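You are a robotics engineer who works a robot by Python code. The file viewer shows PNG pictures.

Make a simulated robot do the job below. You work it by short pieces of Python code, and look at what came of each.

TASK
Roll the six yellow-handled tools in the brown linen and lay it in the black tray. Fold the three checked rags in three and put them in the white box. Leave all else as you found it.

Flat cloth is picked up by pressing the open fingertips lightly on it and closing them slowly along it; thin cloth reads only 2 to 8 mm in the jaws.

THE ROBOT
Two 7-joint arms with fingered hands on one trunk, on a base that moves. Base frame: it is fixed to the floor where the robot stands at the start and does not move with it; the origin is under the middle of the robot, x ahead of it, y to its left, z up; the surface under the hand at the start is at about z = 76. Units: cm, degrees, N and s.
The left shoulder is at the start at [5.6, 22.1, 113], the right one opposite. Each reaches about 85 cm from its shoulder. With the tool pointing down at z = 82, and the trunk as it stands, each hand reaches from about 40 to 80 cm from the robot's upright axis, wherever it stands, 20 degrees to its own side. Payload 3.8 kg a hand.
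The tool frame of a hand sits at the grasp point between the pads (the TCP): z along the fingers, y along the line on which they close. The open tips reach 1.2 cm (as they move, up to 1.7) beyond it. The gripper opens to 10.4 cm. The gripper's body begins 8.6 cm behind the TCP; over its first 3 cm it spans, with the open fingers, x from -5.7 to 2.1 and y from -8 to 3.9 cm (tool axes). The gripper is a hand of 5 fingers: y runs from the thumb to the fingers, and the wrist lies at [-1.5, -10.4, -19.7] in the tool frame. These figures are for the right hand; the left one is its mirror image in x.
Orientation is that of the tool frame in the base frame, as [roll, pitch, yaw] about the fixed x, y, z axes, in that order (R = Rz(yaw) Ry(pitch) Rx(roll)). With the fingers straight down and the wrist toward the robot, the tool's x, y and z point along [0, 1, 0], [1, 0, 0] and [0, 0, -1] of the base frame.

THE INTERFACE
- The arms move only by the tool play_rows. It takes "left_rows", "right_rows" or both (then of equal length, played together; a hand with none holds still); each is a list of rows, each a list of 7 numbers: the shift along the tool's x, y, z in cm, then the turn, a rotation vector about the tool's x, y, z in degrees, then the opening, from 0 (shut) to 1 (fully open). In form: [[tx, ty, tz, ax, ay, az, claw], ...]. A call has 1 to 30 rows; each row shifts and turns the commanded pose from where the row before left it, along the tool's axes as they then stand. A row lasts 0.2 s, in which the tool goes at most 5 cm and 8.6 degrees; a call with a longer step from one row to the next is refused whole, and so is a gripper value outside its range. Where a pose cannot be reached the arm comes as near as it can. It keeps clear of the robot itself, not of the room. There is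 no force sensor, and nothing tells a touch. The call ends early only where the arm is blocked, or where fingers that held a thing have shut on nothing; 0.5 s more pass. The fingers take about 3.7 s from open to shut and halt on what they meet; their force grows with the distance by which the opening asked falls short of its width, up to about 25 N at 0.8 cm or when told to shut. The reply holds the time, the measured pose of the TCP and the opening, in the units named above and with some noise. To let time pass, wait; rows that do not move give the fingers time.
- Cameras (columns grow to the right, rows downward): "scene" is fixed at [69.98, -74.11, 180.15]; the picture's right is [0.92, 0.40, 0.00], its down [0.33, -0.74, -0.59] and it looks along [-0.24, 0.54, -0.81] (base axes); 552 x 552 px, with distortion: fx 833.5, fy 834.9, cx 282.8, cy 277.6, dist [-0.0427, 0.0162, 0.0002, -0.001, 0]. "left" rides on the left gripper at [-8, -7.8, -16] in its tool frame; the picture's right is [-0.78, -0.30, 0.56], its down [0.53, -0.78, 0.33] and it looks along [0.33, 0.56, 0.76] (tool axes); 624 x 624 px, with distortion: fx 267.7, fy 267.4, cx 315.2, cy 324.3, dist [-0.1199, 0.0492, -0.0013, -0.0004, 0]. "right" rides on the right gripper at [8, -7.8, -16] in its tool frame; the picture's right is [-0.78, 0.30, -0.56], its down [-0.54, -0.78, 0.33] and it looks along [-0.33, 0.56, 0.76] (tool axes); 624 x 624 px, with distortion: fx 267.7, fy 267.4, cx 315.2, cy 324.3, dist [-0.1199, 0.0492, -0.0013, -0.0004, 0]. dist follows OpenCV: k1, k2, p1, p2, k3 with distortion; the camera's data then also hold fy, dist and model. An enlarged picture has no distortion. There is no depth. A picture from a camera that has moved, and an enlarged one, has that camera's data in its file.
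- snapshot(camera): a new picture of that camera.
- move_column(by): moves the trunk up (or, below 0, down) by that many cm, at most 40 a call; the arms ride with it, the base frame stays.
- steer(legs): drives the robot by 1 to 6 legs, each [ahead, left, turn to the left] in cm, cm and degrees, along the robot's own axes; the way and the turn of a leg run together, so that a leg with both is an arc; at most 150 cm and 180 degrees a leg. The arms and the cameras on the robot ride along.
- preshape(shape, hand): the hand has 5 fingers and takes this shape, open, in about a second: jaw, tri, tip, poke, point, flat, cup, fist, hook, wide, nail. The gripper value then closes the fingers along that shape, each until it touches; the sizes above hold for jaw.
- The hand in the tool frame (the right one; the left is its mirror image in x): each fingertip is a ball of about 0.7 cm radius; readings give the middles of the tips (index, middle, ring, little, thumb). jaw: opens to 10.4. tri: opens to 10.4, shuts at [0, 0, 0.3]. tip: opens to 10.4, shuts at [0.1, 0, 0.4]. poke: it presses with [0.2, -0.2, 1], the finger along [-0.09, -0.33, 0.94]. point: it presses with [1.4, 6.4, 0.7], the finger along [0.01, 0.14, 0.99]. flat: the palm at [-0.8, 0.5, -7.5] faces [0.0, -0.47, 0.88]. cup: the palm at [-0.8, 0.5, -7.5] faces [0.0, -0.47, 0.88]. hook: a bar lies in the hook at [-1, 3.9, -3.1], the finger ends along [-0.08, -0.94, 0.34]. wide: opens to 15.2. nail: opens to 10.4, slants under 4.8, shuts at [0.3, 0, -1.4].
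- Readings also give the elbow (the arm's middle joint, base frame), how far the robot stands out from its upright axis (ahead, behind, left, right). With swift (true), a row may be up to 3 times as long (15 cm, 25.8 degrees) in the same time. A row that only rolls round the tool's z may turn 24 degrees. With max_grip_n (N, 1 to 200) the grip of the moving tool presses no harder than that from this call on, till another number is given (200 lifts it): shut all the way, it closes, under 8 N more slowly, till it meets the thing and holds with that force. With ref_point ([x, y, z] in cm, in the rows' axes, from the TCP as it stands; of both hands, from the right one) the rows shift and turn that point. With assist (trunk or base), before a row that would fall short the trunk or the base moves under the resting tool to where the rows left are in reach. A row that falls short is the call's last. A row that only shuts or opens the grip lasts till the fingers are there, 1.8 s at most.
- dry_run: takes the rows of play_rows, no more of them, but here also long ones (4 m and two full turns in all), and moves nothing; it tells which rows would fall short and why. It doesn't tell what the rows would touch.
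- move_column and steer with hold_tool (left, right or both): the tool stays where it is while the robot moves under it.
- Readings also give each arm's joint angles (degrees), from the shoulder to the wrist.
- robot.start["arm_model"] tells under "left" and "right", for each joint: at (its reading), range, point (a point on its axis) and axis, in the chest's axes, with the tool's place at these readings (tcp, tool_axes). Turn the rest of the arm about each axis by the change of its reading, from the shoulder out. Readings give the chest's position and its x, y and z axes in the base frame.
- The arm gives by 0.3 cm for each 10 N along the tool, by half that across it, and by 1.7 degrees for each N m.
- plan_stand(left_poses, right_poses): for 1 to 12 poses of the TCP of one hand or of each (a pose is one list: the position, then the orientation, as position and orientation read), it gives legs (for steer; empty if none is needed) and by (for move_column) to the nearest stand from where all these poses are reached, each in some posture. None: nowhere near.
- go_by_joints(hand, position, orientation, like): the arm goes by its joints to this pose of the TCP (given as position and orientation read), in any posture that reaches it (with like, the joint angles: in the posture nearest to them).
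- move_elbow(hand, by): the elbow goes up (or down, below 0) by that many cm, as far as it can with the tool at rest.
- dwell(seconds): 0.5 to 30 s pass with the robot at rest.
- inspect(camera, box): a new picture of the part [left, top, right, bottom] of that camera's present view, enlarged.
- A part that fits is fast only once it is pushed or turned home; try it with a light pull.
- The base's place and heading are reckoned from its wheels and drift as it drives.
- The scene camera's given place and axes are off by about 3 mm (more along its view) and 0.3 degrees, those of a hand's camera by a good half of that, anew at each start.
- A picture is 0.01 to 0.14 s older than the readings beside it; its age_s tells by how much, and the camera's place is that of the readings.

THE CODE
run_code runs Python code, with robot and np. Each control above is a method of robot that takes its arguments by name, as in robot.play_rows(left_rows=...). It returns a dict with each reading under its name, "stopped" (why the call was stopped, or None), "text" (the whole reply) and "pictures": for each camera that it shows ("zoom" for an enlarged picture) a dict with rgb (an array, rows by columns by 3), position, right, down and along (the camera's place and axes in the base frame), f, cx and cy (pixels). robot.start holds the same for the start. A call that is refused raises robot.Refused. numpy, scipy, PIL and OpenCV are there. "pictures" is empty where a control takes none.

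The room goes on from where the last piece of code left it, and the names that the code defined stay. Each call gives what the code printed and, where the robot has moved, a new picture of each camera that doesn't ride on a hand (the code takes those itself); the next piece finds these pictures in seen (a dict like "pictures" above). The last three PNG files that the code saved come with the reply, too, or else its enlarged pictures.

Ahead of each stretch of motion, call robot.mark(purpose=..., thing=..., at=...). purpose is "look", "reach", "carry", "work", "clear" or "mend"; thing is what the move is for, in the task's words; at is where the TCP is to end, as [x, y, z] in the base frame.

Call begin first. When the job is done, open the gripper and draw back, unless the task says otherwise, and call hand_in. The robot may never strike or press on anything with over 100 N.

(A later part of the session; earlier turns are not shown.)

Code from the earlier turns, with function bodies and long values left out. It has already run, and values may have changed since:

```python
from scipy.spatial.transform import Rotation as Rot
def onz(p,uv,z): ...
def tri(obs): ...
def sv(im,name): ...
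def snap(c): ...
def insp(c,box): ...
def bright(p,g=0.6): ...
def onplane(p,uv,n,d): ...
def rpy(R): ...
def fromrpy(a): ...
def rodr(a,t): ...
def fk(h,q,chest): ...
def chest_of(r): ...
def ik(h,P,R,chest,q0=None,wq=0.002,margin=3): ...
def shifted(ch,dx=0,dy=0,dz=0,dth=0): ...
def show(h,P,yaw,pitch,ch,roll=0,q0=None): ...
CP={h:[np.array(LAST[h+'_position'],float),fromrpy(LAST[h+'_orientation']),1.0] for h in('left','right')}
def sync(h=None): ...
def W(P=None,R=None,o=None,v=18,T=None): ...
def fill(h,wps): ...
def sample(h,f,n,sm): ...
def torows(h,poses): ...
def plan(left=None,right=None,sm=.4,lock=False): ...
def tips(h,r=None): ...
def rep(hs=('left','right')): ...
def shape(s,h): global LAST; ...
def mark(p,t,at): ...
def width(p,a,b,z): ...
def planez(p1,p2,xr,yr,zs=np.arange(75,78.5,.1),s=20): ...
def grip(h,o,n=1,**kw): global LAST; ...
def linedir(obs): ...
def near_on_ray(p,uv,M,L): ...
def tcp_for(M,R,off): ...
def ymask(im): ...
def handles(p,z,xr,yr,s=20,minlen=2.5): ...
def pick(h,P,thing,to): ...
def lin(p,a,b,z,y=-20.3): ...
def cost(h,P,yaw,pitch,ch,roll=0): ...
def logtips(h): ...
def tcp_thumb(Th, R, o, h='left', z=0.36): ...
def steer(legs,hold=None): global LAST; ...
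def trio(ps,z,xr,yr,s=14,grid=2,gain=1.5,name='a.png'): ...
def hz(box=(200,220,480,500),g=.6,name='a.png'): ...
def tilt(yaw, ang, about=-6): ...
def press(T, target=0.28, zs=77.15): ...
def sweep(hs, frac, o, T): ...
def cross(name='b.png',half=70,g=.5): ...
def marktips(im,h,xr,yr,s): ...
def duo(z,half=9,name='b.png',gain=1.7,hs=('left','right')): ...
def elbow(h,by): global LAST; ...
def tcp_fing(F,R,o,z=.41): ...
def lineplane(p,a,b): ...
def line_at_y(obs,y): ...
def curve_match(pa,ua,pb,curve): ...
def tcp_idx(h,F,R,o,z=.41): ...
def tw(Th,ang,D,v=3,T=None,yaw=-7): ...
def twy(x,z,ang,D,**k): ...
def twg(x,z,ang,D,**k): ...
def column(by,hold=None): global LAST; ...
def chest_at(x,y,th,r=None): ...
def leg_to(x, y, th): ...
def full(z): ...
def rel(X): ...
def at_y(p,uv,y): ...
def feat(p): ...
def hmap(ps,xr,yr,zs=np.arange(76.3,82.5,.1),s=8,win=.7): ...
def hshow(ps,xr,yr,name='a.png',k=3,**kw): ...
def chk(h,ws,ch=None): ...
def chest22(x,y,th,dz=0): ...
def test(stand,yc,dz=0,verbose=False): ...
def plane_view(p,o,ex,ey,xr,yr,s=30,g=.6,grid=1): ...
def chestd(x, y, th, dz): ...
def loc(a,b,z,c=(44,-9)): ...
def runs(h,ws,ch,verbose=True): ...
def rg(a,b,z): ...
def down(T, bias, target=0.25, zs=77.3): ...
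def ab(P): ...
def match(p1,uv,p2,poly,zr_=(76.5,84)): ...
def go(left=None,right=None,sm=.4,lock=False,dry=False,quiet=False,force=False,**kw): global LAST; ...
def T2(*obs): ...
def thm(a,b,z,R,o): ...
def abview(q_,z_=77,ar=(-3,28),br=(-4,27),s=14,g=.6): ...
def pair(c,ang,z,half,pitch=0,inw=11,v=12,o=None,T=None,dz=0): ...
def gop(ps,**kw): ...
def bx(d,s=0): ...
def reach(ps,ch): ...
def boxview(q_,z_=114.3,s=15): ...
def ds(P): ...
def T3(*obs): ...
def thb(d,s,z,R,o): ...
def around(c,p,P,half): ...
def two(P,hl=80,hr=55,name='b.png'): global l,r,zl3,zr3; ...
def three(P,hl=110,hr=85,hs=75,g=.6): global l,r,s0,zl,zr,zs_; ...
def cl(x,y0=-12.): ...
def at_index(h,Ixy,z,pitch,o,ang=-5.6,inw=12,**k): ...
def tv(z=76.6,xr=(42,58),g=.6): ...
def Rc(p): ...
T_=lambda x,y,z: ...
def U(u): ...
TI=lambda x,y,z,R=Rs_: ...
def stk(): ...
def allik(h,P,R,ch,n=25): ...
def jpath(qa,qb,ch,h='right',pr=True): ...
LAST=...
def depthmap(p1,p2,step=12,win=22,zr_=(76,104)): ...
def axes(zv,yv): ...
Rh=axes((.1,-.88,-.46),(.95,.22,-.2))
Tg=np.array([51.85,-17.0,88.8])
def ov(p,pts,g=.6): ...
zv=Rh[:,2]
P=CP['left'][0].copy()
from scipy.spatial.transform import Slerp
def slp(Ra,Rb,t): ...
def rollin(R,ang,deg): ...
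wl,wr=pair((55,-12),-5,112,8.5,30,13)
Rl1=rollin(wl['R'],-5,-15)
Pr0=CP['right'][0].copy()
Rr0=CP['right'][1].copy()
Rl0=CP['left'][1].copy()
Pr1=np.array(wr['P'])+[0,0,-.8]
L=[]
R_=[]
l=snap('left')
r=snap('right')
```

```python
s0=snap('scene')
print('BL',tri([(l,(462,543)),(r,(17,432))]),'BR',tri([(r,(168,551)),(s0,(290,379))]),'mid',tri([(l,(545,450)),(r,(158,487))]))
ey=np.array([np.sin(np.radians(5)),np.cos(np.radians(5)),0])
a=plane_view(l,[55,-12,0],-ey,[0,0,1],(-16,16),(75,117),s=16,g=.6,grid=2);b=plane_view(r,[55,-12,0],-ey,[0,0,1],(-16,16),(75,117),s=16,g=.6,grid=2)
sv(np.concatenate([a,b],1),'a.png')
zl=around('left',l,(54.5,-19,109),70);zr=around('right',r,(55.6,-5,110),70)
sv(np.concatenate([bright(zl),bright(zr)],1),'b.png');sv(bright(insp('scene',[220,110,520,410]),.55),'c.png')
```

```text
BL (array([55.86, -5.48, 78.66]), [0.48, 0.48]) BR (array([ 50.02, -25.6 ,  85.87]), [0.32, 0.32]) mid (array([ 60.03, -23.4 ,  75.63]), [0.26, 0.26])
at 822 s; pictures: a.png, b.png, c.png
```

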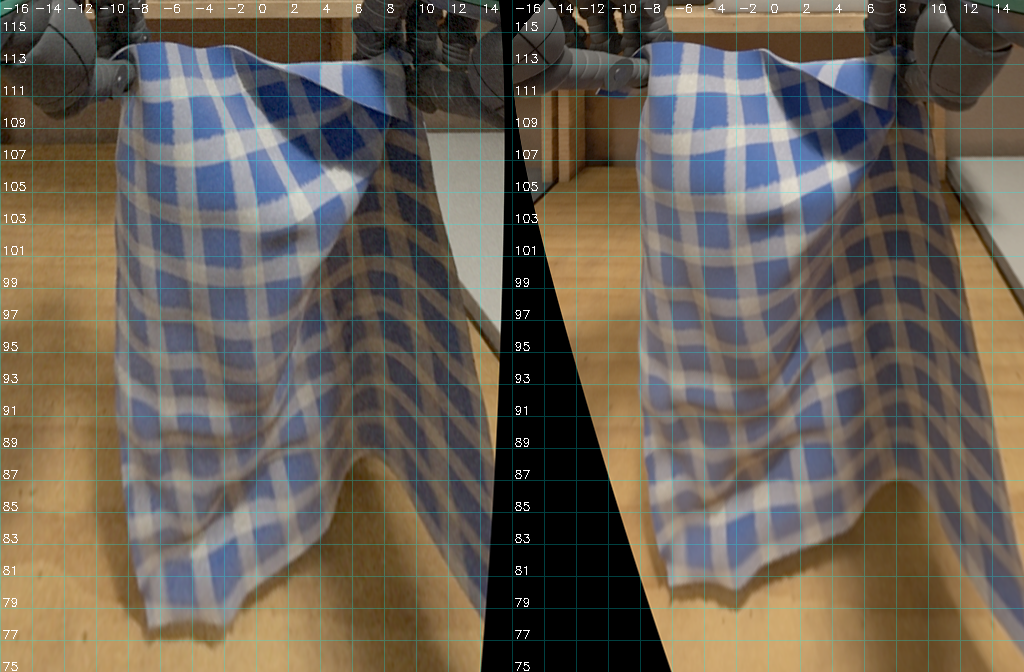

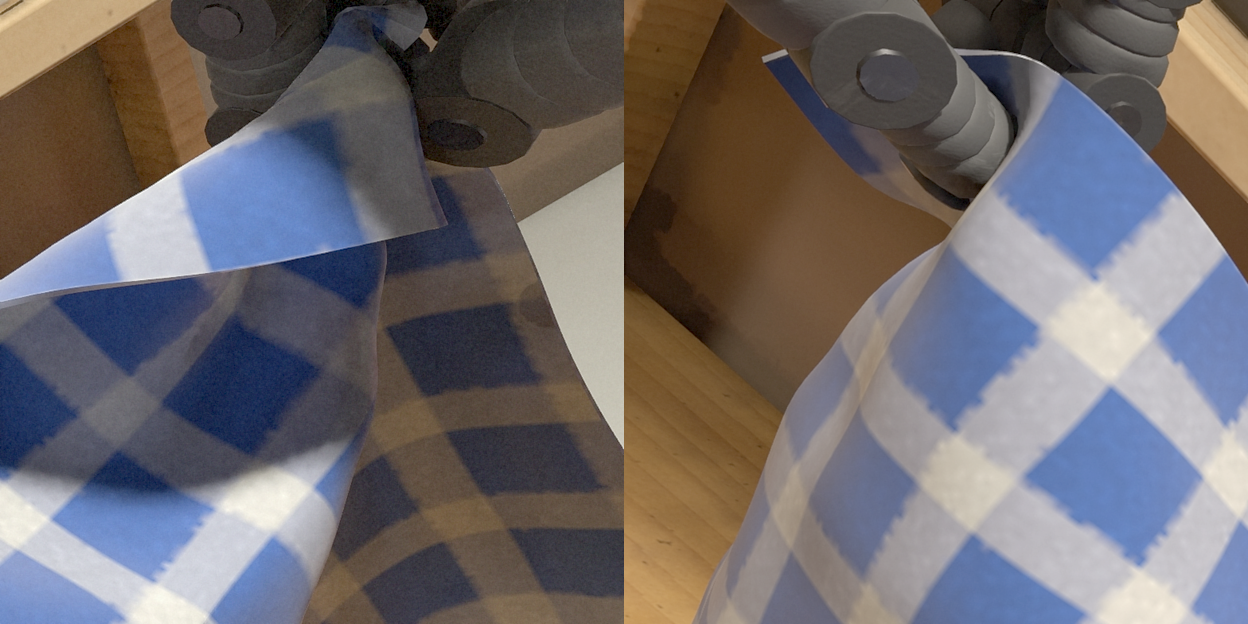

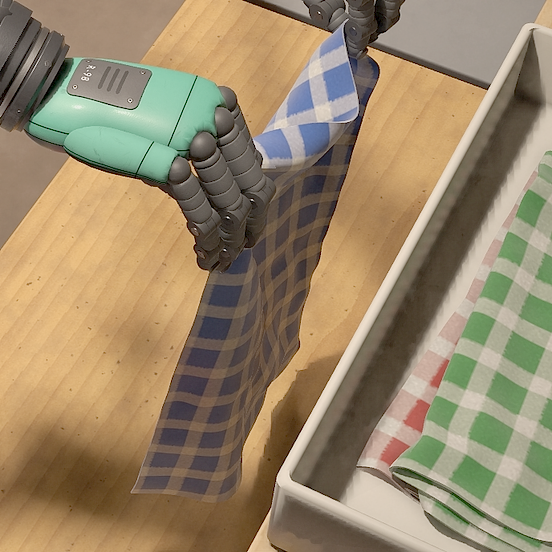

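```python
def lay(x,z,pitch,dz=5.4,half=8.75,v=12,dx=0,roll=-12):
    wl,wr=pair(cl(x),-5,z-dz/2,half,pitch,13,v=v,dz=dz);wl['R']=rollin(wl['R'],-5,roll);wr['P']=list(np.array(wr['P'])+dx*np.array([.996,-.087,0]));return wl,wr
ch=chest_of(LAST)
reach([lay(60,112.3,30),lay(55.5,107.5,30),lay(50,102,28),lay(44,95.5,22),lay(39,89.5,15),lay(37,86,10)],ch)
mark('work','blue checked rag',lay(60,112.3,30)[0]['P'])
gop([lay(60,112.3,30,v=7)])
l=snap('left');r=snap('right')
a=plane_view(l,[60,-12.4,0],-ey,[0,0,1],(-16,16),(75,117),s=16,g=.6,grid=2);b=plane_view(r,[60,-12.4,0],-ey,[0,0,1],(-16,16),(75,117),s=16,g=.6,grid=2)
sv(np.concatenate([a,b],1),'a.png');sv(bright(l),'b.png')
```

```text
left [(0.0, 118, -72), (0.0, 127, -71), (0.0, 134, -70), (0.0, 138, -68), (0.0, 137, -65), (0.0, 135, -63)]
right [(0.0, 114, -61), (0.0, 122, -60), (0.0, 128, -59), (0.0, 131, -58), (0.0, 130, -57), (0.0, 127, -56)]
t 823.9
left pos [60.73, -3.74, 112.5] err [-0.03 -0.02  0.2 ] [-0.3 -0.1 -0.2] open 0.3 q [48.3, 34.0, -41.0, 119.0, 13.3, -72.2, 50.5] elbow [30.79, 30.29, 107.49]
   tips [[-0.79, 0.92, 0.44], [1.02, 0.65, 0.21], [2.82, 0.35, 0.03], [4.31, 0.6, -1.15], [-0.23, 0.2, -0.08]]
right pos [59.14, -21.19, 107.02] err [-0.1  -0.04  0.12] [-0.2  0.2  0.4] open 0.03 q [50.3, 41.1, -49.0, 114.8, 17.4, -61.8, 41.3] elbow [17.91, -45.1, 109.2]
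   tips [[0.59, 0.98, 0.63], [-1.36, 0.56, 0.15], [-2.85, 0.19, 0.05], [-4.19, 0.55, -1.19], [-0.05, 0.69, -0.33]]
at 825 s; pictures: scene, a.png, b.png
```

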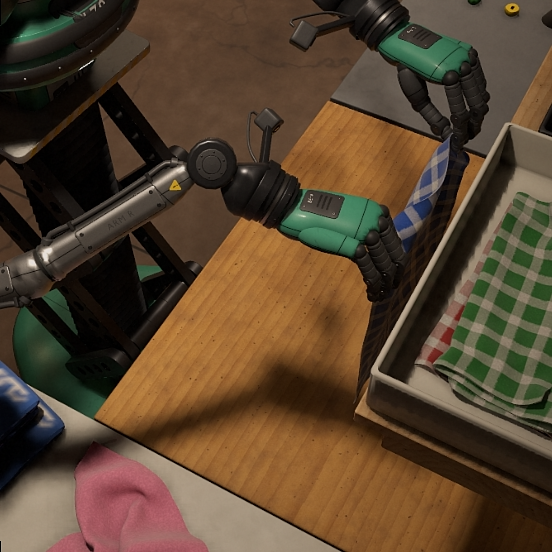

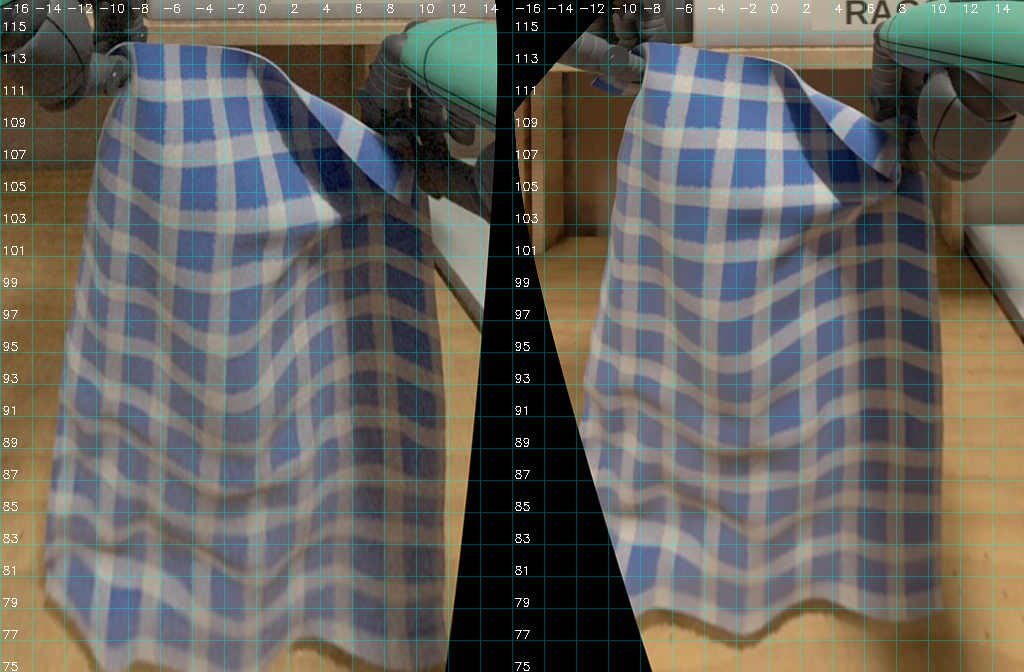

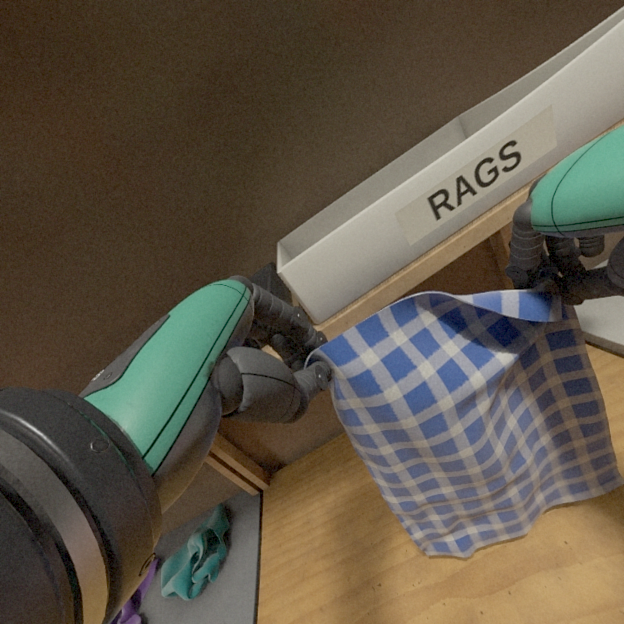

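```python
zl=around('left',l,(59,-10,80),125);zr=around('right',r,(59,-10,80),125)
sv(bright(zl),'a.png');sv(bright(zr),'b.png')
```

```text
at 825 s; pictures: a.png, b.png
```

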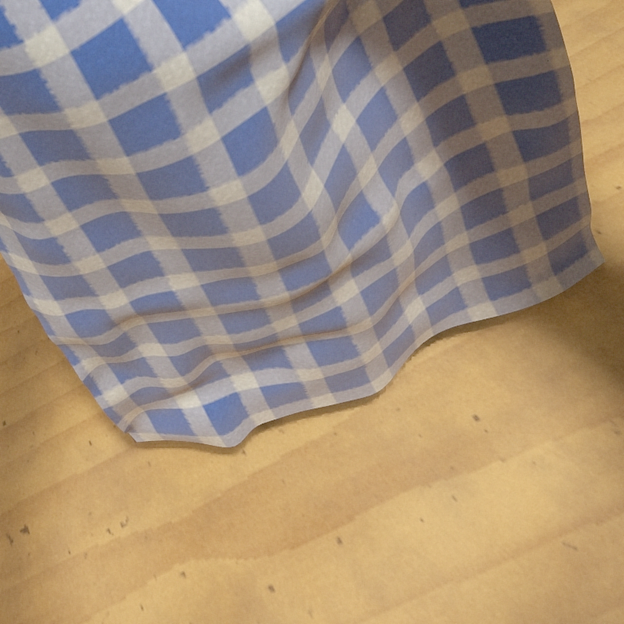

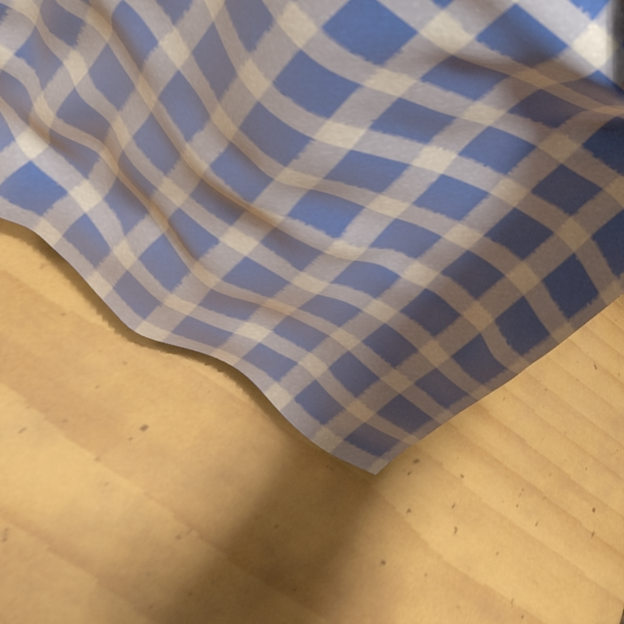

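```python
print(tri([(zl,(604,264)),(zr,(376,474))]),tri([(zl,(380,392)),(zr,(138,333))]))
print(onz(zl,(137,441),79),onz(zl,(232,447),79))
```

```text
(array([ 58.16, -22.94,  79.82]), [0.27, 0.27]) (array([ 58.91, -11.18,  79.1 ]), [0.27, 0.27])
[62.158918    0.73094896 79.        ] [59.9164049  -3.50289706 79.        ]
at 825 s; pictures: none, as the robot has not moved
```

```python
mark('work','blue checked rag',lay(37,89,12)[0]['P'])
gop([lay(60,109.4,30,v=7),lay(56.5,108.2,30,v=8),lay(52.5,105.6,29,v=9),lay(48,101.5,26,v=10)],sm=.3)
l=snap('left');r=snap('right');s0=snap('scene')
sv(bright(l),'a.png');sv(bright(insp('scene',[190,150,490,450]),.55),'b.png')
```

```text
t 828.0
left pos [48.76, -2.63, 101.66] err [-0.    0.04  0.16] [ 0.1  0.1 -0.3] open 0.3 q [26.4, 43.4, -46.7, 137.8, -2.4, -72.7, 61.9] elbow [22.81, 35.41, 103.8]
   tips [[-0.79, 0.92, 0.44], [1.02, 0.65, 0.21], [2.82, 0.35, 0.03], [4.31, 0.6, -1.15], [-0.23, 0.2, -0.08]]
right pos [47.19, -20.21, 96.21] err [-0.05 -0.11  0.11] [-0.2  0.2  0.2] open 0.03 q [28.2, 52.5, -52.0, 132.3, -0.4, -61.0, 55.1] elbow [8.71, -47.88, 106.79]
   tips [[0.59, 0.98, 0.63], [-1.3, 0.61, 0.19], [-2.85, 0.19, 0.05], [-4.19, 0.55, -1.19], [-0.05, 0.69, -0.33]]
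at 828 s; pictures: scene, a.png, b.png
```

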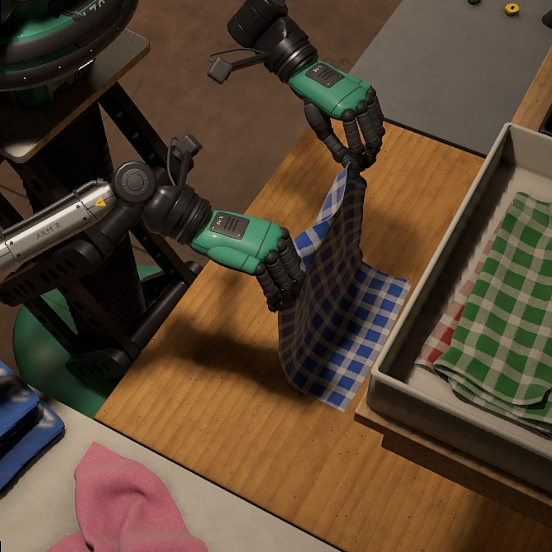

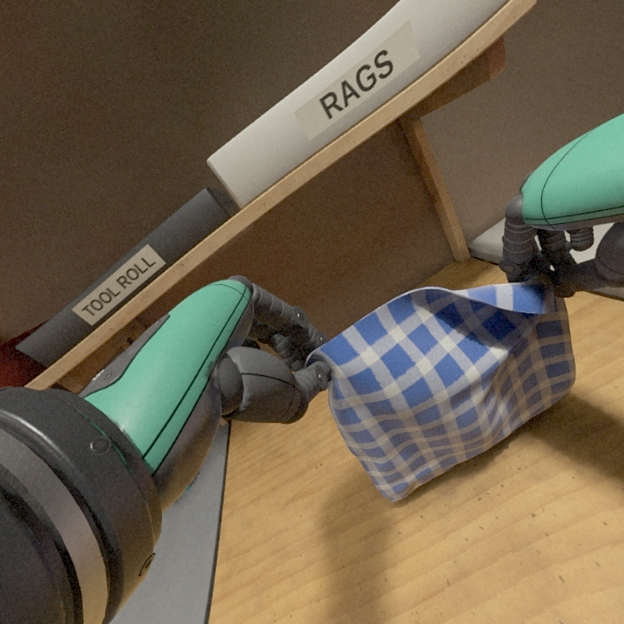

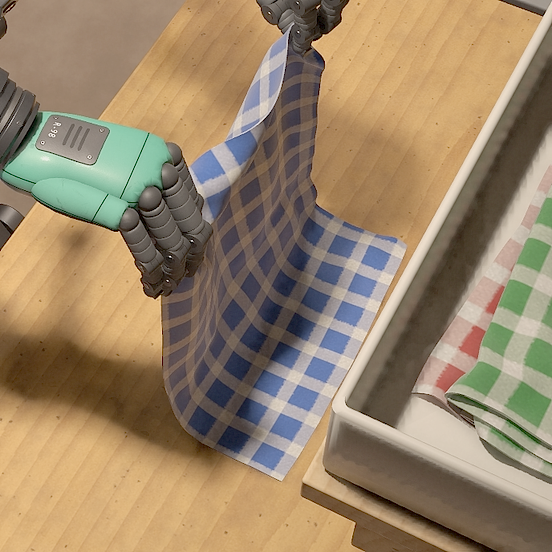

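```python
print(onz(s0,(345,411),76.7),onz(s0,(411,283),76.7))
ch=chest_of(LAST)
ps=[lay(43.5,96.7,20),lay(39,91.5,11),lay(35.5,87,2),lay(33,83.5,-5,dz=3.6,dx=2.5)]
reach(ps,ch)
gop(ps,dry=True);gop(ps[:3],dry=True);
for i,h in enumerate(('left','right')):
    q=np.array(LAST[h+'_joint angles'])
    for pp in ps:
        q,e,pts=ik(h,np.array(pp[i]['P']),pp[i]['R'],ch,q);print(h,q.round(0),pts[3].round(0),pts[5].round(0))
```

```text
[ 56.70798242 -22.63207171  76.7       ] [58.11135013  1.60982162 76.7       ]
left [(0.0, 140, -71), (0.0, 140, -69), (0.0, 137, -67), (0.0, 134, -65)]
right [(0.0, 133, -61), (0.0, 133, -61), (0.0, 130, -61), (0.0, 125, -63)]
12 rows; every row is in reach
10 rows; every row is in reach
left [ 19.  46. -50. 140.  -5. -72.  65.] [ 20.  37. 103.] [ 29.   6. 111.]
left [ 14.  49. -52. 140.  -3. -70.  67.] [ 18.  38. 104.] [ 27.   7. 108.]
left [ 11.  50. -54. 138.   2. -67.  67.] [ 17.  39. 104.] [ 26.   7. 105.]
left [ 10.  50. -55. 135.   7. -65.  66.] [ 17.  39. 104.] [ 26.   7. 103.]
right [ 22.  55. -55. 134.  -3. -61.  58.] [  6. -48. 107.] [ 26. -22. 106.]
right [ 18.  56. -58. 133.  -1. -62.  59.] [  5. -48. 106.] [ 25. -22. 104.]
right [ 17.  55. -60. 130.   5. -62.  58.] [  5. -48. 106.] [ 24. -22. 101.]
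right [ 20.  53. -60. 126.  14. -63.  53.] [  6. -47. 105.] [ 26. -22. 100.]
at 828 s; pictures: scene
```

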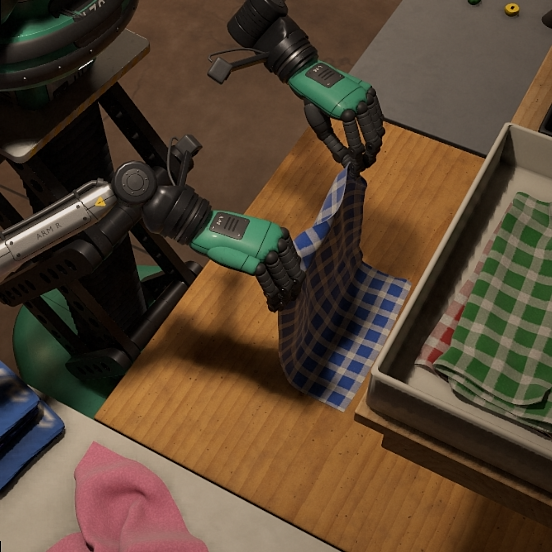

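```python
ps=[lay(43.3,97,20),lay(38.5,92.5,11),lay(34.5,88.7,2),lay(31,85.2,-6,dz=5,dx=2.3,v=8)]
mark('work','blue checked rag',ps[-1][0]['P'])
ok=gop(ps,sm=.3)
s0=snap('scene');l=snap('left');r=snap('right')
sv(bright(insp('scene',[130,170,430,470]),.55),'b.png');sv(np.concatenate([bright(l),bright(r)],1),'a.png')
```

```text
t 831.0
left pos [31.72, -1.12, 85.39] err [-0.04  0.06  0.19] [-0.1 -0.1 -0.2] open 0.3 q [9.3, 52.0, -55.4, 140.1, 7.7, -68.5, 67.1] elbow [16.39, 39.4, 104.19]
   tips [[-0.79, 0.92, 0.44], [1.08, 0.75, 0.16], [2.82, 0.35, 0.03], [4.31, 0.6, -1.15], [-0.18, 0.25, -0.01]]
right pos [32.35, -18.96, 80.38] err [-0.18 -0.14  0.18] [-0.1  0.2  0.1] open 0.03 q [17.6, 55.2, -59.8, 129.9, 13.9, -65.0, 54.7] elbow [4.8, -48.1, 106.01]
   tips [[0.59, 0.98, 0.63], [-1.3, 0.61, 0.19], [-2.85, 0.19, 0.05], [-4.19, 0.55, -1.19], [-0.13, 0.85, -0.3]]
at 831 s; pictures: scene, b.png, a.png
```

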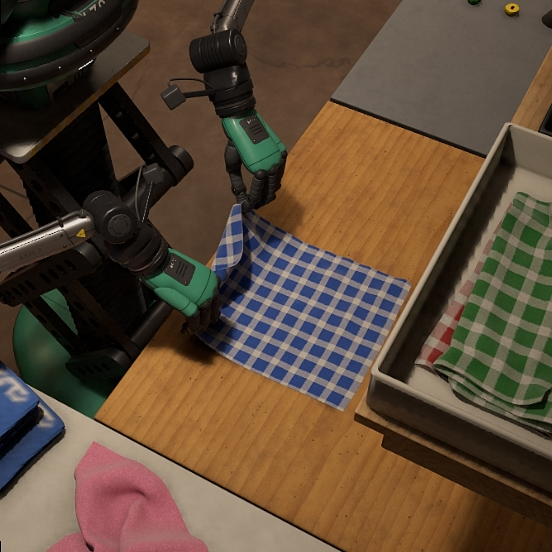

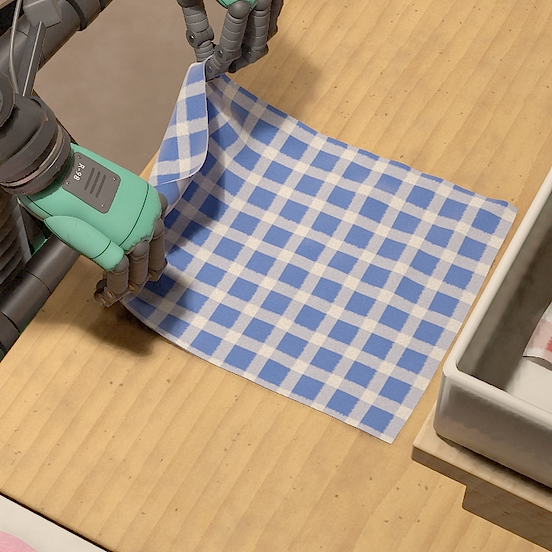

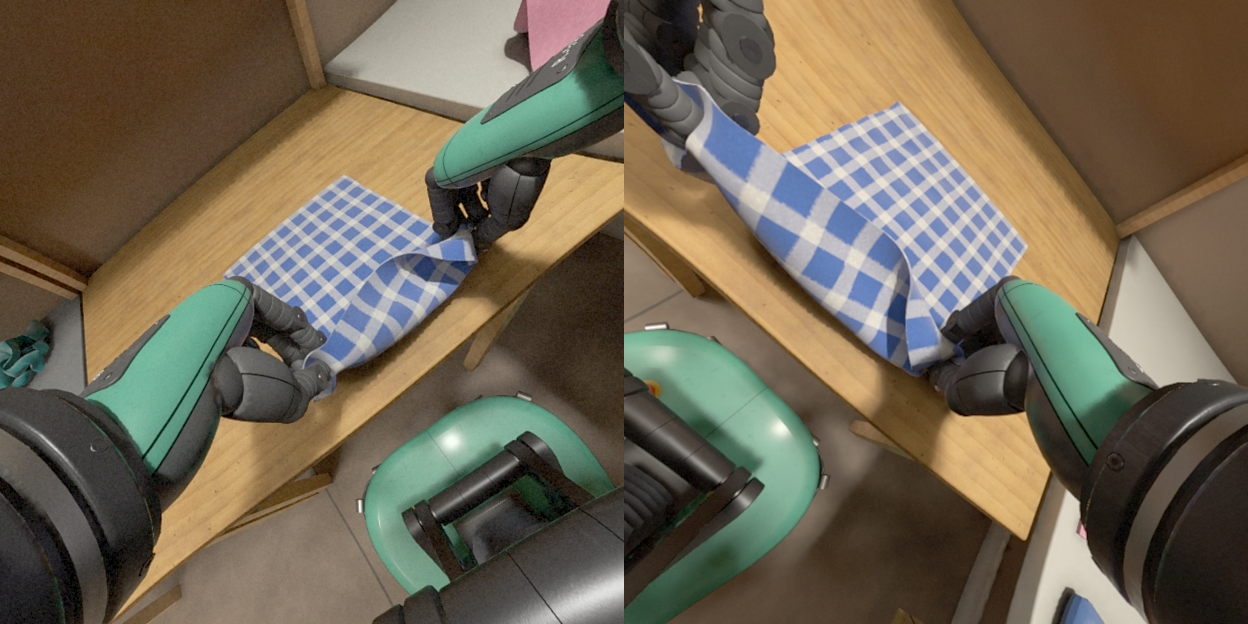

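```python
zs1=insp('scene',[130,170,430,470])
FR,FL=onz(zs1,(390,443),76.7),onz(zs1,(516,203),76.7);print(FR,FL,np.linalg.norm(FR-FL))
E1,E2=onz(zs1,(230,371),76.7),onz(zs1,(350,148),76.7);print(E1,E2)
dv=(FR+FL)/2-(E1+E2)/2;ang=np.degrees(np.arctan2(dv[1],dv[0]));hv=FL-FR;print(ang,np.degrees(np.arctan2(-hv[0],hv[1])))
angb=-4.;ub=np.array([np.cos(np.radians(angb)),np.sin(np.radians(angb))])
C3=((FR+FL)/2)[:2]-11.5*ub;print(C3)
Pl,Pr=CP['left'][0].copy(),CP['right'][0].copy()
hov=pair(C3,angb,81.5,8.75,1.5,11,v=14,o=.55)
mark('clear','blue checked rag',Pl+[-1,0,5])
ok=go(left=[W(Pl+[-1.6,.2,-.6],o=.3,T=1.1),W(Pl+[-.5,.6,4.5],o=.45,v=10)],right=[W(Pr+[-1.4,-.1,.1],o=.3,T=1.1),W(Pr+[-.3,-.6,7],o=.45,v=12)],lock=True,sm=.3)
s0=snap('scene');l=snap('left');r=snap('right')
sv(bright(insp('scene',[130,170,430,470]),.55),'b.png');sv(np.concatenate([bright(l),bright(r)],1),'a.png')
```

```text
[ 56.37063891 -22.83571755  76.7       ] [57.92901256  2.05570685 76.7       ] 24.940159123473297
[ 42.81100825 -22.06773187  76.7       ] [43.05597397  1.86354384 76.7       ]
-1.1602041096986155 -3.5824325150039056
[45.67783916 -9.5878059 ]
NOT RUN 10 left hand would fall short: row 8, 9, 10 (row 8: joint 4 at its end (1 is at the shoulder); short by 0.8 cm and 0.0 degrees; the last pose is in reach with the trunk moved by 5.0 cm; with assist the robot looks for a place from which the rows are in reach)
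left fingertips at the last pose, as now bent (base frame): [[31.8, -1.7, 89.6], [32.2, 0.2, 89.4], [32.4, 1.9, 89.2], [33.2, 3.5, 90.0], [31.4, -0.8, 90.0]]
right fingertips at the last pose, as now bent (base frame): [[33.0, -18.8, 86.8], [32.9, -20.8, 87.1], [32.7, -22.3, 87.3], [33.3, -23.7, 88.4], [32.9, -19.5, 87.6]]
at 831 s; pictures: scene, b.png, a.png
```

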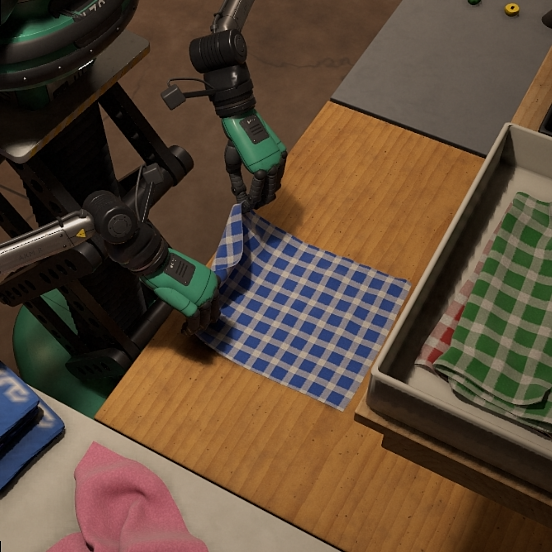

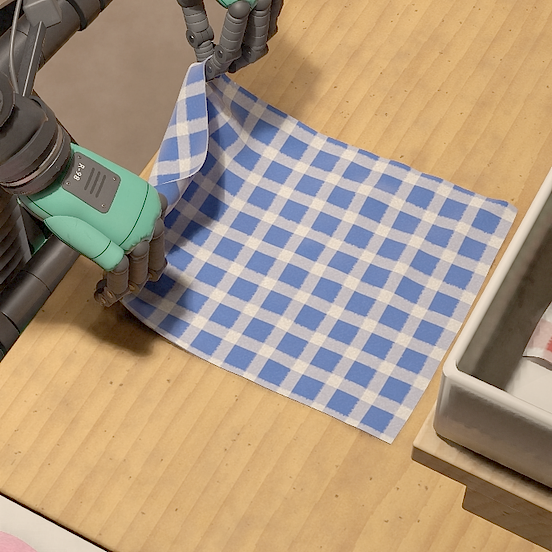

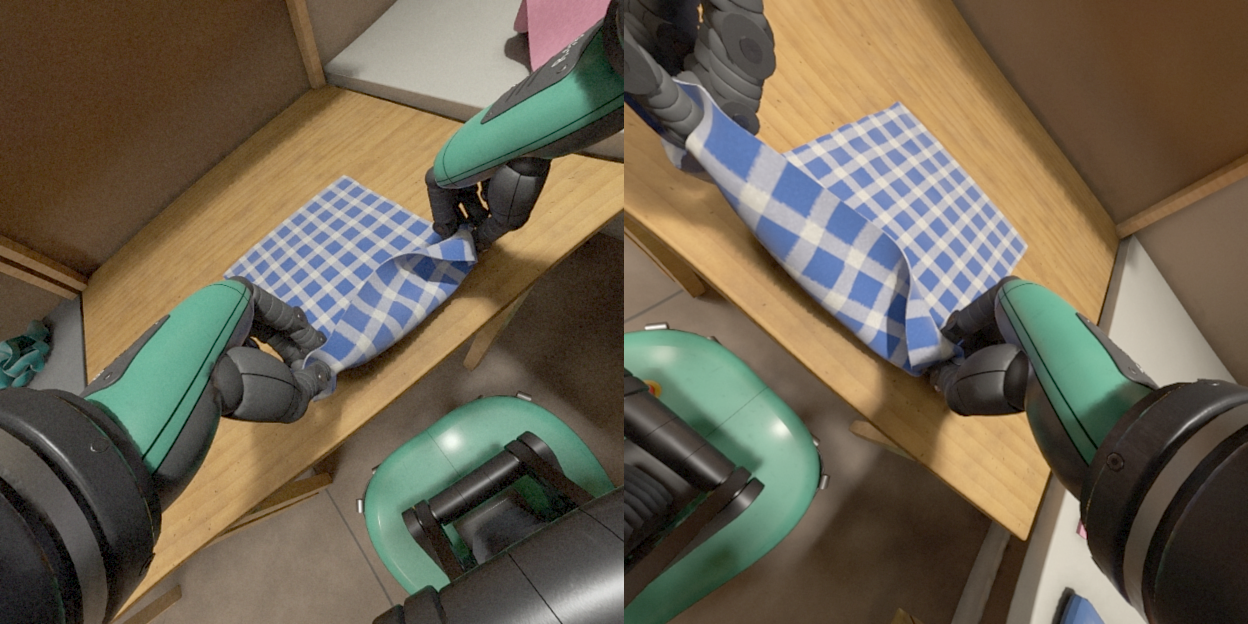

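```python
ok=go(left=[W(Pl+[-1.3,.2,-1.0],o=.3,T=1.1),W(Pl+[-.3,.8,1.2],o=.5,v=8)],right=[W(Pr+[-1.4,-.1,.1],o=.3,T=1.1),W(Pr+[-.3,-.6,6.5],o=.5,v=12)],lock=True,sm=.3)
s0=snap('scene');l=snap('left');r=snap('right')
zs1=insp('scene',[130,170,430,470]);sv(bright(zs1,.55),'b.png');sv(np.concatenate([bright(l),bright(r)],1),'a.png')
```

```text
t 833.7
left pos [31.42, -0.29, 86.56] err [-0.04  0.09  0.16] [-0.1 -0.1 -0.2] open 4.92 q [8.8, 54.4, -53.9, 142.8, 9.1, -69.0, 67.5] elbow [16.3, 40.29, 105.09]
   tips [[-0.64, 3.29, 0.36], [1.06, 3.31, 0.39], [2.8, 3.33, -0.03], [4.32, 3.5, -1.22], [0.14, -3.24, 0.34]]
right pos [32.13, -19.52, 86.89] err [-0.1  -0.1   0.19] [-0.1  0.2  0.3] open 5.04 q [22.3, 60.0, -56.2, 139.3, 22.6, -72.0, 54.8] elbow [5.51, -49.7, 108.5]
   tips [[0.64, 3.27, 0.39], [-1.12, 3.31, 0.45], [-2.68, 3.32, -0.06], [-4.27, 3.53, -1.23], [0.02, -3.37, 0.34]]
at 834 s; pictures: scene, b.png, a.png
```

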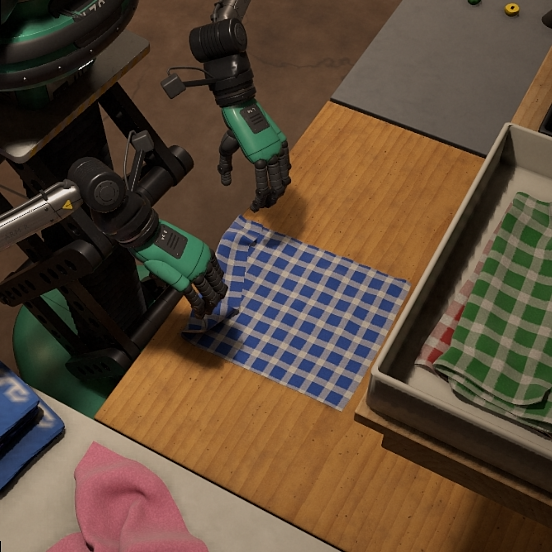

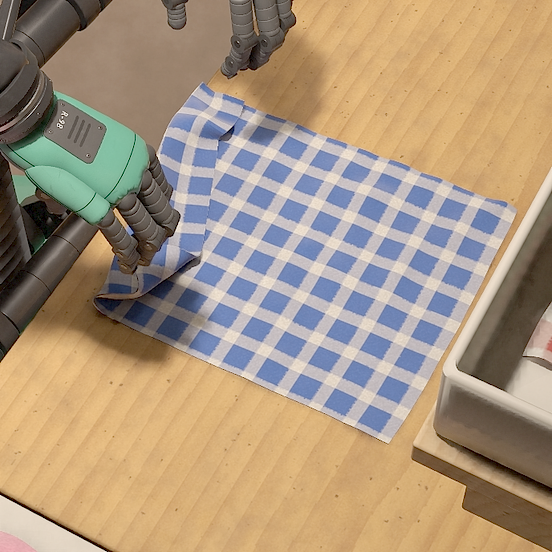

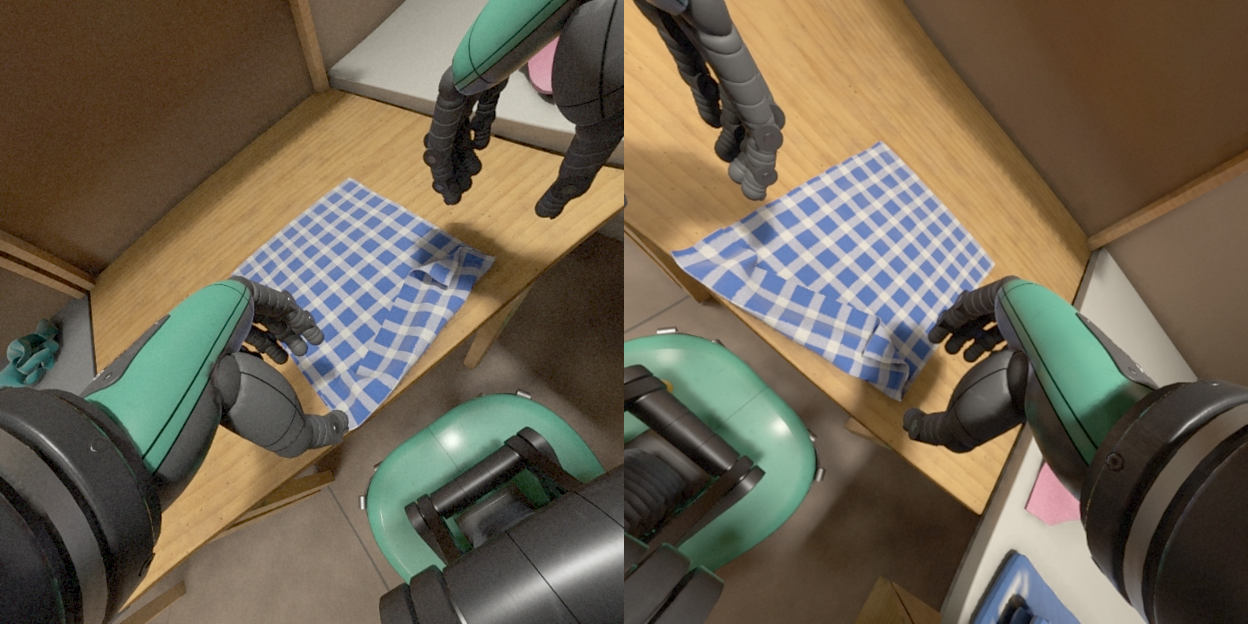

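```python
angb=-3.;C3=np.array([45.6,-10.1])
hov=pair(C3,angb,80.0,8.75,1.5,11,v=14,o=.55)
mark('reach','blue checked rag',hov[0]['P'])
mid=pair(C3+[-5,0],angb,85,8.9,0,12,v=16,o=.55)
ok=gop([mid,hov])
tv();s0=snap('scene')
im=plane_view(s0,[0,0,76.7],[0,-1,0],[1,0,0],(-8,28),(26,62),s=16,g=.55,grid=2);sv(im,'b.png')
print(tips('left').round(2),tips('right').round(2))
```

```text
t 835.8
left pos [46.02, -1.35, 80.16] err [-0.04  0.01  0.16] [ 0.2 -0.1 -0.2] open 5.64 q [23.0, 36.2, -56.8, 112.9, 3.8, -70.3, 58.3] elbow [21.5, 32.3, 100.81]
   tips [[-0.55, 3.56, 0.38], [1.13, 3.61, 0.4], [2.86, 3.53, 0.09], [4.28, 3.9, -1.21], [0.03, -3.65, 0.25]]
right pos [44.96, -18.92, 80.12] err [-0.18 -0.08  0.12] [0.1 0.4 0.1] open 5.64 q [28.1, 42.4, -58.3, 110.5, 15.9, -58.8, 46.7] elbow [10.62, -44.21, 103.4]
   tips [[0.61, 3.61, 0.4], [-1.07, 3.5, 0.39], [-2.73, 3.62, -0.04], [-4.3, 3.82, -1.2], [-0.01, -3.62, 0.3]]
[[49.35 -2.76 79.87]
 [49.81 -1.14 79.86]
 [50.14  0.56 80.19]
 [50.82  1.84 81.51]
 [42.5  -0.42 79.81]] [[ 48.46 -17.81  79.79]
 [ 48.58 -19.49  79.8 ]
 [ 48.93 -21.11  80.23]
 [ 49.32 -22.64  81.4 ]
 [ 41.38 -19.44  79.75]]
at 836 s; pictures: scene, a.png, b.png
```

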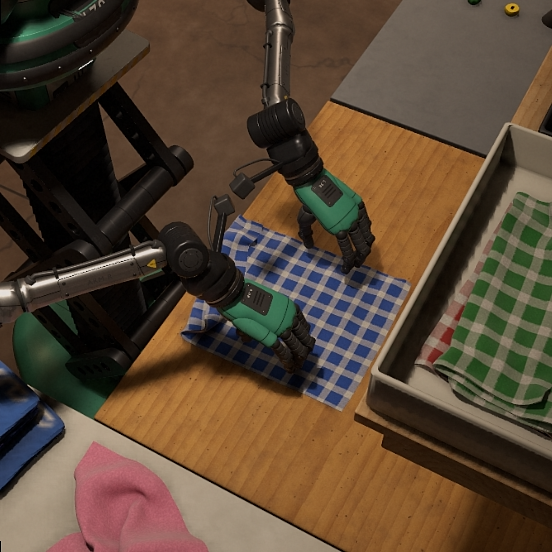

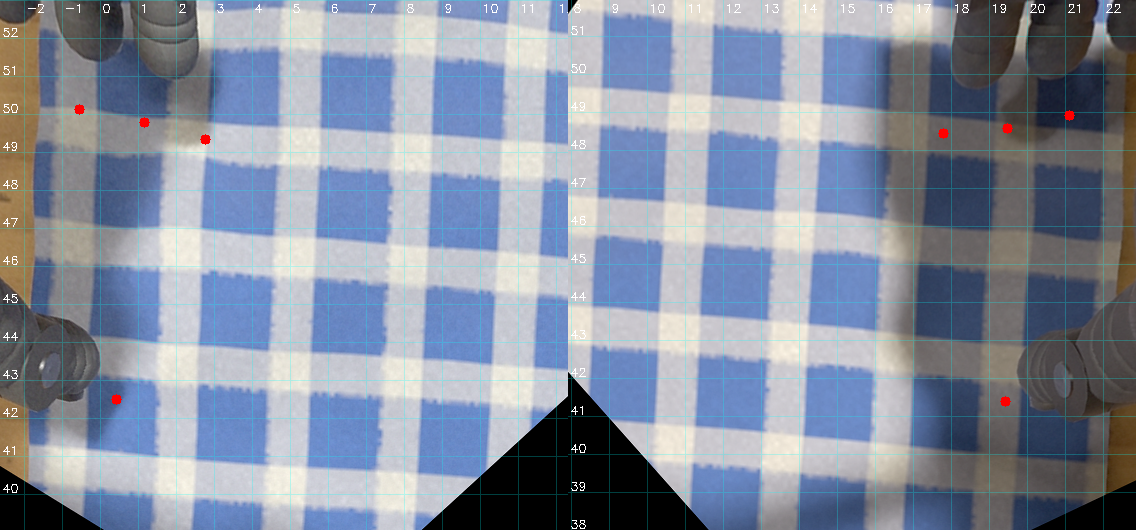

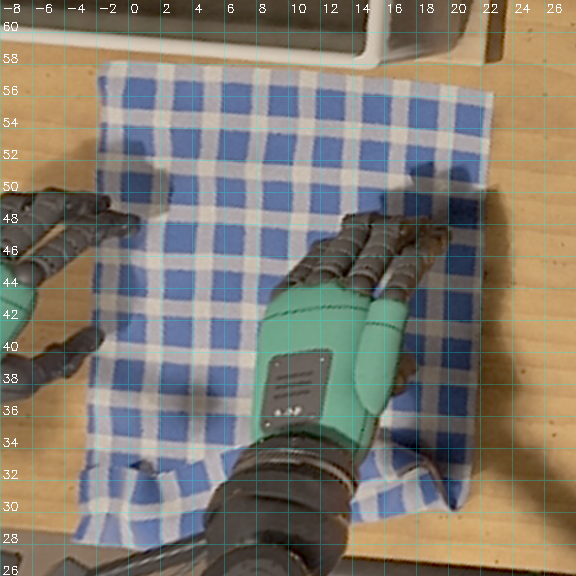

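```python
C3=np.array([46.55,-10.3]);angb=-3.6
wl,wr=pair(C3,angb,77.3,8.75,1.5,11,o=.55)
mark('reach','blue checked rag',wl['P'])
down({'left':(wl['P'][:2],wl['R'],.55),'right':(wr['P'][:2],wr['R'],.55)},{'left':.15,'right':.12},target=.28,zs=77.2)
print(tips('left').round(2),tips('right').round(2))
tv()
```

```text
{'left': np.float64(0.25), 'right': np.float64(0.27)}
left pos [47.04, -1.58, 77.45] err [-0.06 -0.01  0.4 ] [ 0.1  0.  -0. ] open 5.67 q [23.0, 34.3, -57.4, 106.7, 2.8, -65.5, 57.8] elbow [21.5, 31.41, 100.29]
   tips [[-0.55, 3.56, 0.38], [1.13, 3.61, 0.4], [2.86, 3.53, 0.09], [4.28, 3.9, -1.21], [0.03, -3.65, 0.25]]
right pos [45.84, -19.07, 77.47] err [-0.16 -0.04  0.39] [0.  0.4 0.2] open 5.67 q [27.5, 39.8, -58.9, 104.6, 14.3, -55.3, 46.4] elbow [10.8, -43.19, 102.49]
   tips [[0.61, 3.61, 0.4], [-1.07, 3.5, 0.39], [-2.73, 3.62, -0.04], [-4.3, 3.82, -1.2], [0.04, -3.73, 0.33]]
[[50.35 -3.01 77.15]
 [50.83 -1.4  77.15]
 [51.18  0.3  77.47]
 [51.86  1.58 78.78]
 [43.52 -0.63 77.11]] [[ 49.34 -17.99  77.14]
 [ 49.46 -19.67  77.15]
 [ 49.79 -21.3   77.59]
 [ 50.17 -22.83  78.76]
 [ 42.14 -19.52  77.07]]
at 837 s; pictures: scene, a.png
```

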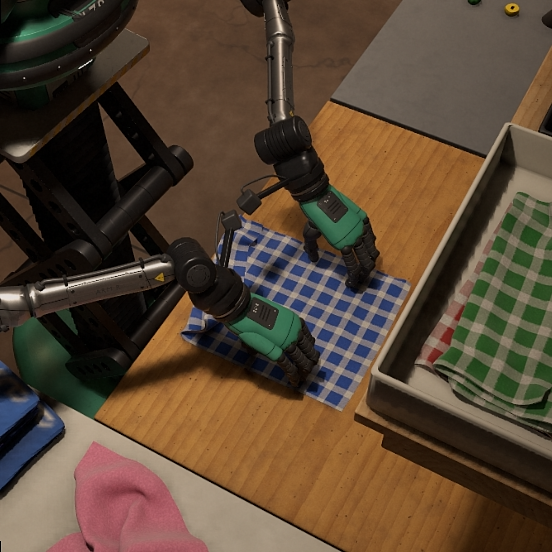

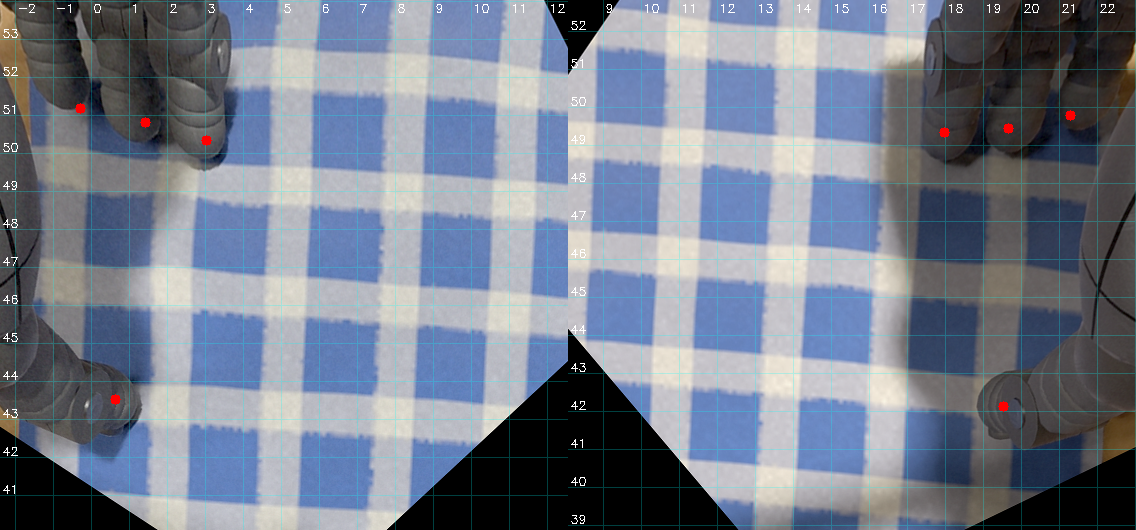

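```python
mark('work','blue checked rag',CP['left'][0])
sweep(['left','right'],0,0,2.8)
grip(['left','right'],0,2)
hz();
```

```text
t 842.9
left pos [46.99, -1.6, 77.38] err [-0.11 -0.03  0.33] [-0.  -0.1 -0.1] open 0.66 q [22.8, 34.3, -57.4, 106.7, 2.5, -65.2, 58.0] elbow [21.39, 31.39, 100.31]
   tips [[-0.47, 1.1, 0.45], [0.96, 0.94, 0.3], [2.8, 0.58, 0.09], [4.19, 0.83, -1.31], [-0.1, -0.19, -0.03]]
right pos [45.86, -19.04, 77.39] err [-0.14 -0.01  0.31] [0.2 0.1 0.2] open 0.84 q [27.3, 39.8, -58.9, 104.6, 13.8, -54.9, 46.7] elbow [10.7, -43.18, 102.49]
   tips [[0.73, 1.33, 0.3], [-1.08, 0.99, 0.22], [-2.72, 0.74, 0.0], [-4.15, 0.97, -1.27], [0.2, 0.04, -0.17]]
left pos [46.95, -1.67, 77.38] err [-0.15 -0.1   0.33] [-0.3 -0.3 -0.2] open 0.57 q [22.7, 34.4, -57.4, 106.8, 2.5, -64.9, 58.0] elbow [21.4, 31.5, 100.3]
   tips [[-0.35, 1.12, 0.35], [1.17, 0.79, 0.35], [2.84, 0.46, 0.17], [4.22, 0.68, -1.32], [-0.01, -0.23, -0.03]]
right pos [45.87, -19.04, 77.4] err [-0.13 -0.01  0.32] [ 0.2 -0.   0.2] open 0.81 q [27.3, 39.8, -58.9, 104.6, 13.8, -54.9, 46.7] elbow [10.8, -43.21, 102.49]
   tips [[0.73, 1.15, 0.39], [-1.08, 0.99, 0.22], [-2.66, 0.62, 0.01], [-4.17, 0.9, -1.24], [0.2, 0.04, -0.17]]
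at 844 s; pictures: scene, a.png
```

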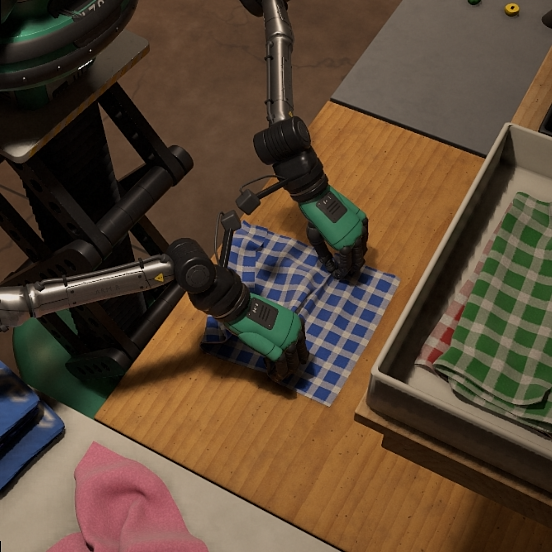

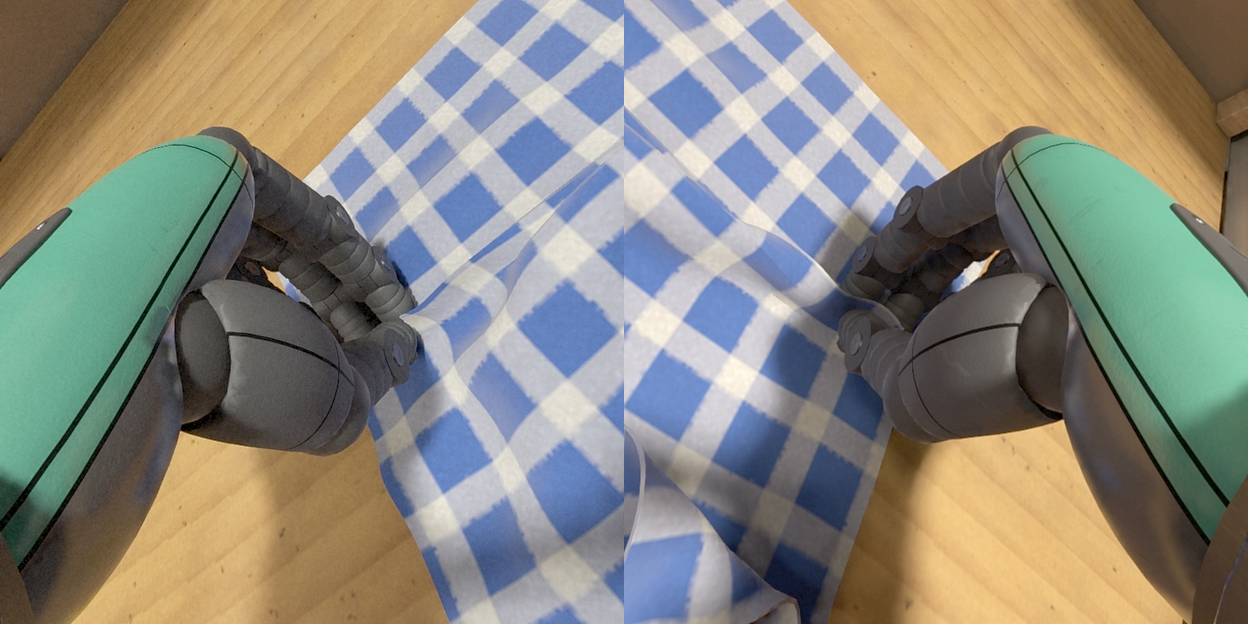

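```python
l=snap('left');r=snap('right');s0=snap('scene')
a=around('left',l,np.array(LAST['left_position'])+[0,-1,.5],55);b=around('right',r,np.array(LAST['right_position'])+[0,1,.5],55)
c=around('right',r,np.array(LAST['left_position'])+[0,-1,.5],60);d=around('left',l,np.array(LAST['right_position'])+[0,1,.5],60)
sv(np.concatenate([bright(a),bright(b)],1),'a.png');sv(np.concatenate([bright(c),bright(d)],1),'b.png');sv(bright(insp('scene',[230,230,410,410]),.55),'c.png')
```

```text
at 844 s; pictures: a.png, b.png, c.png
```

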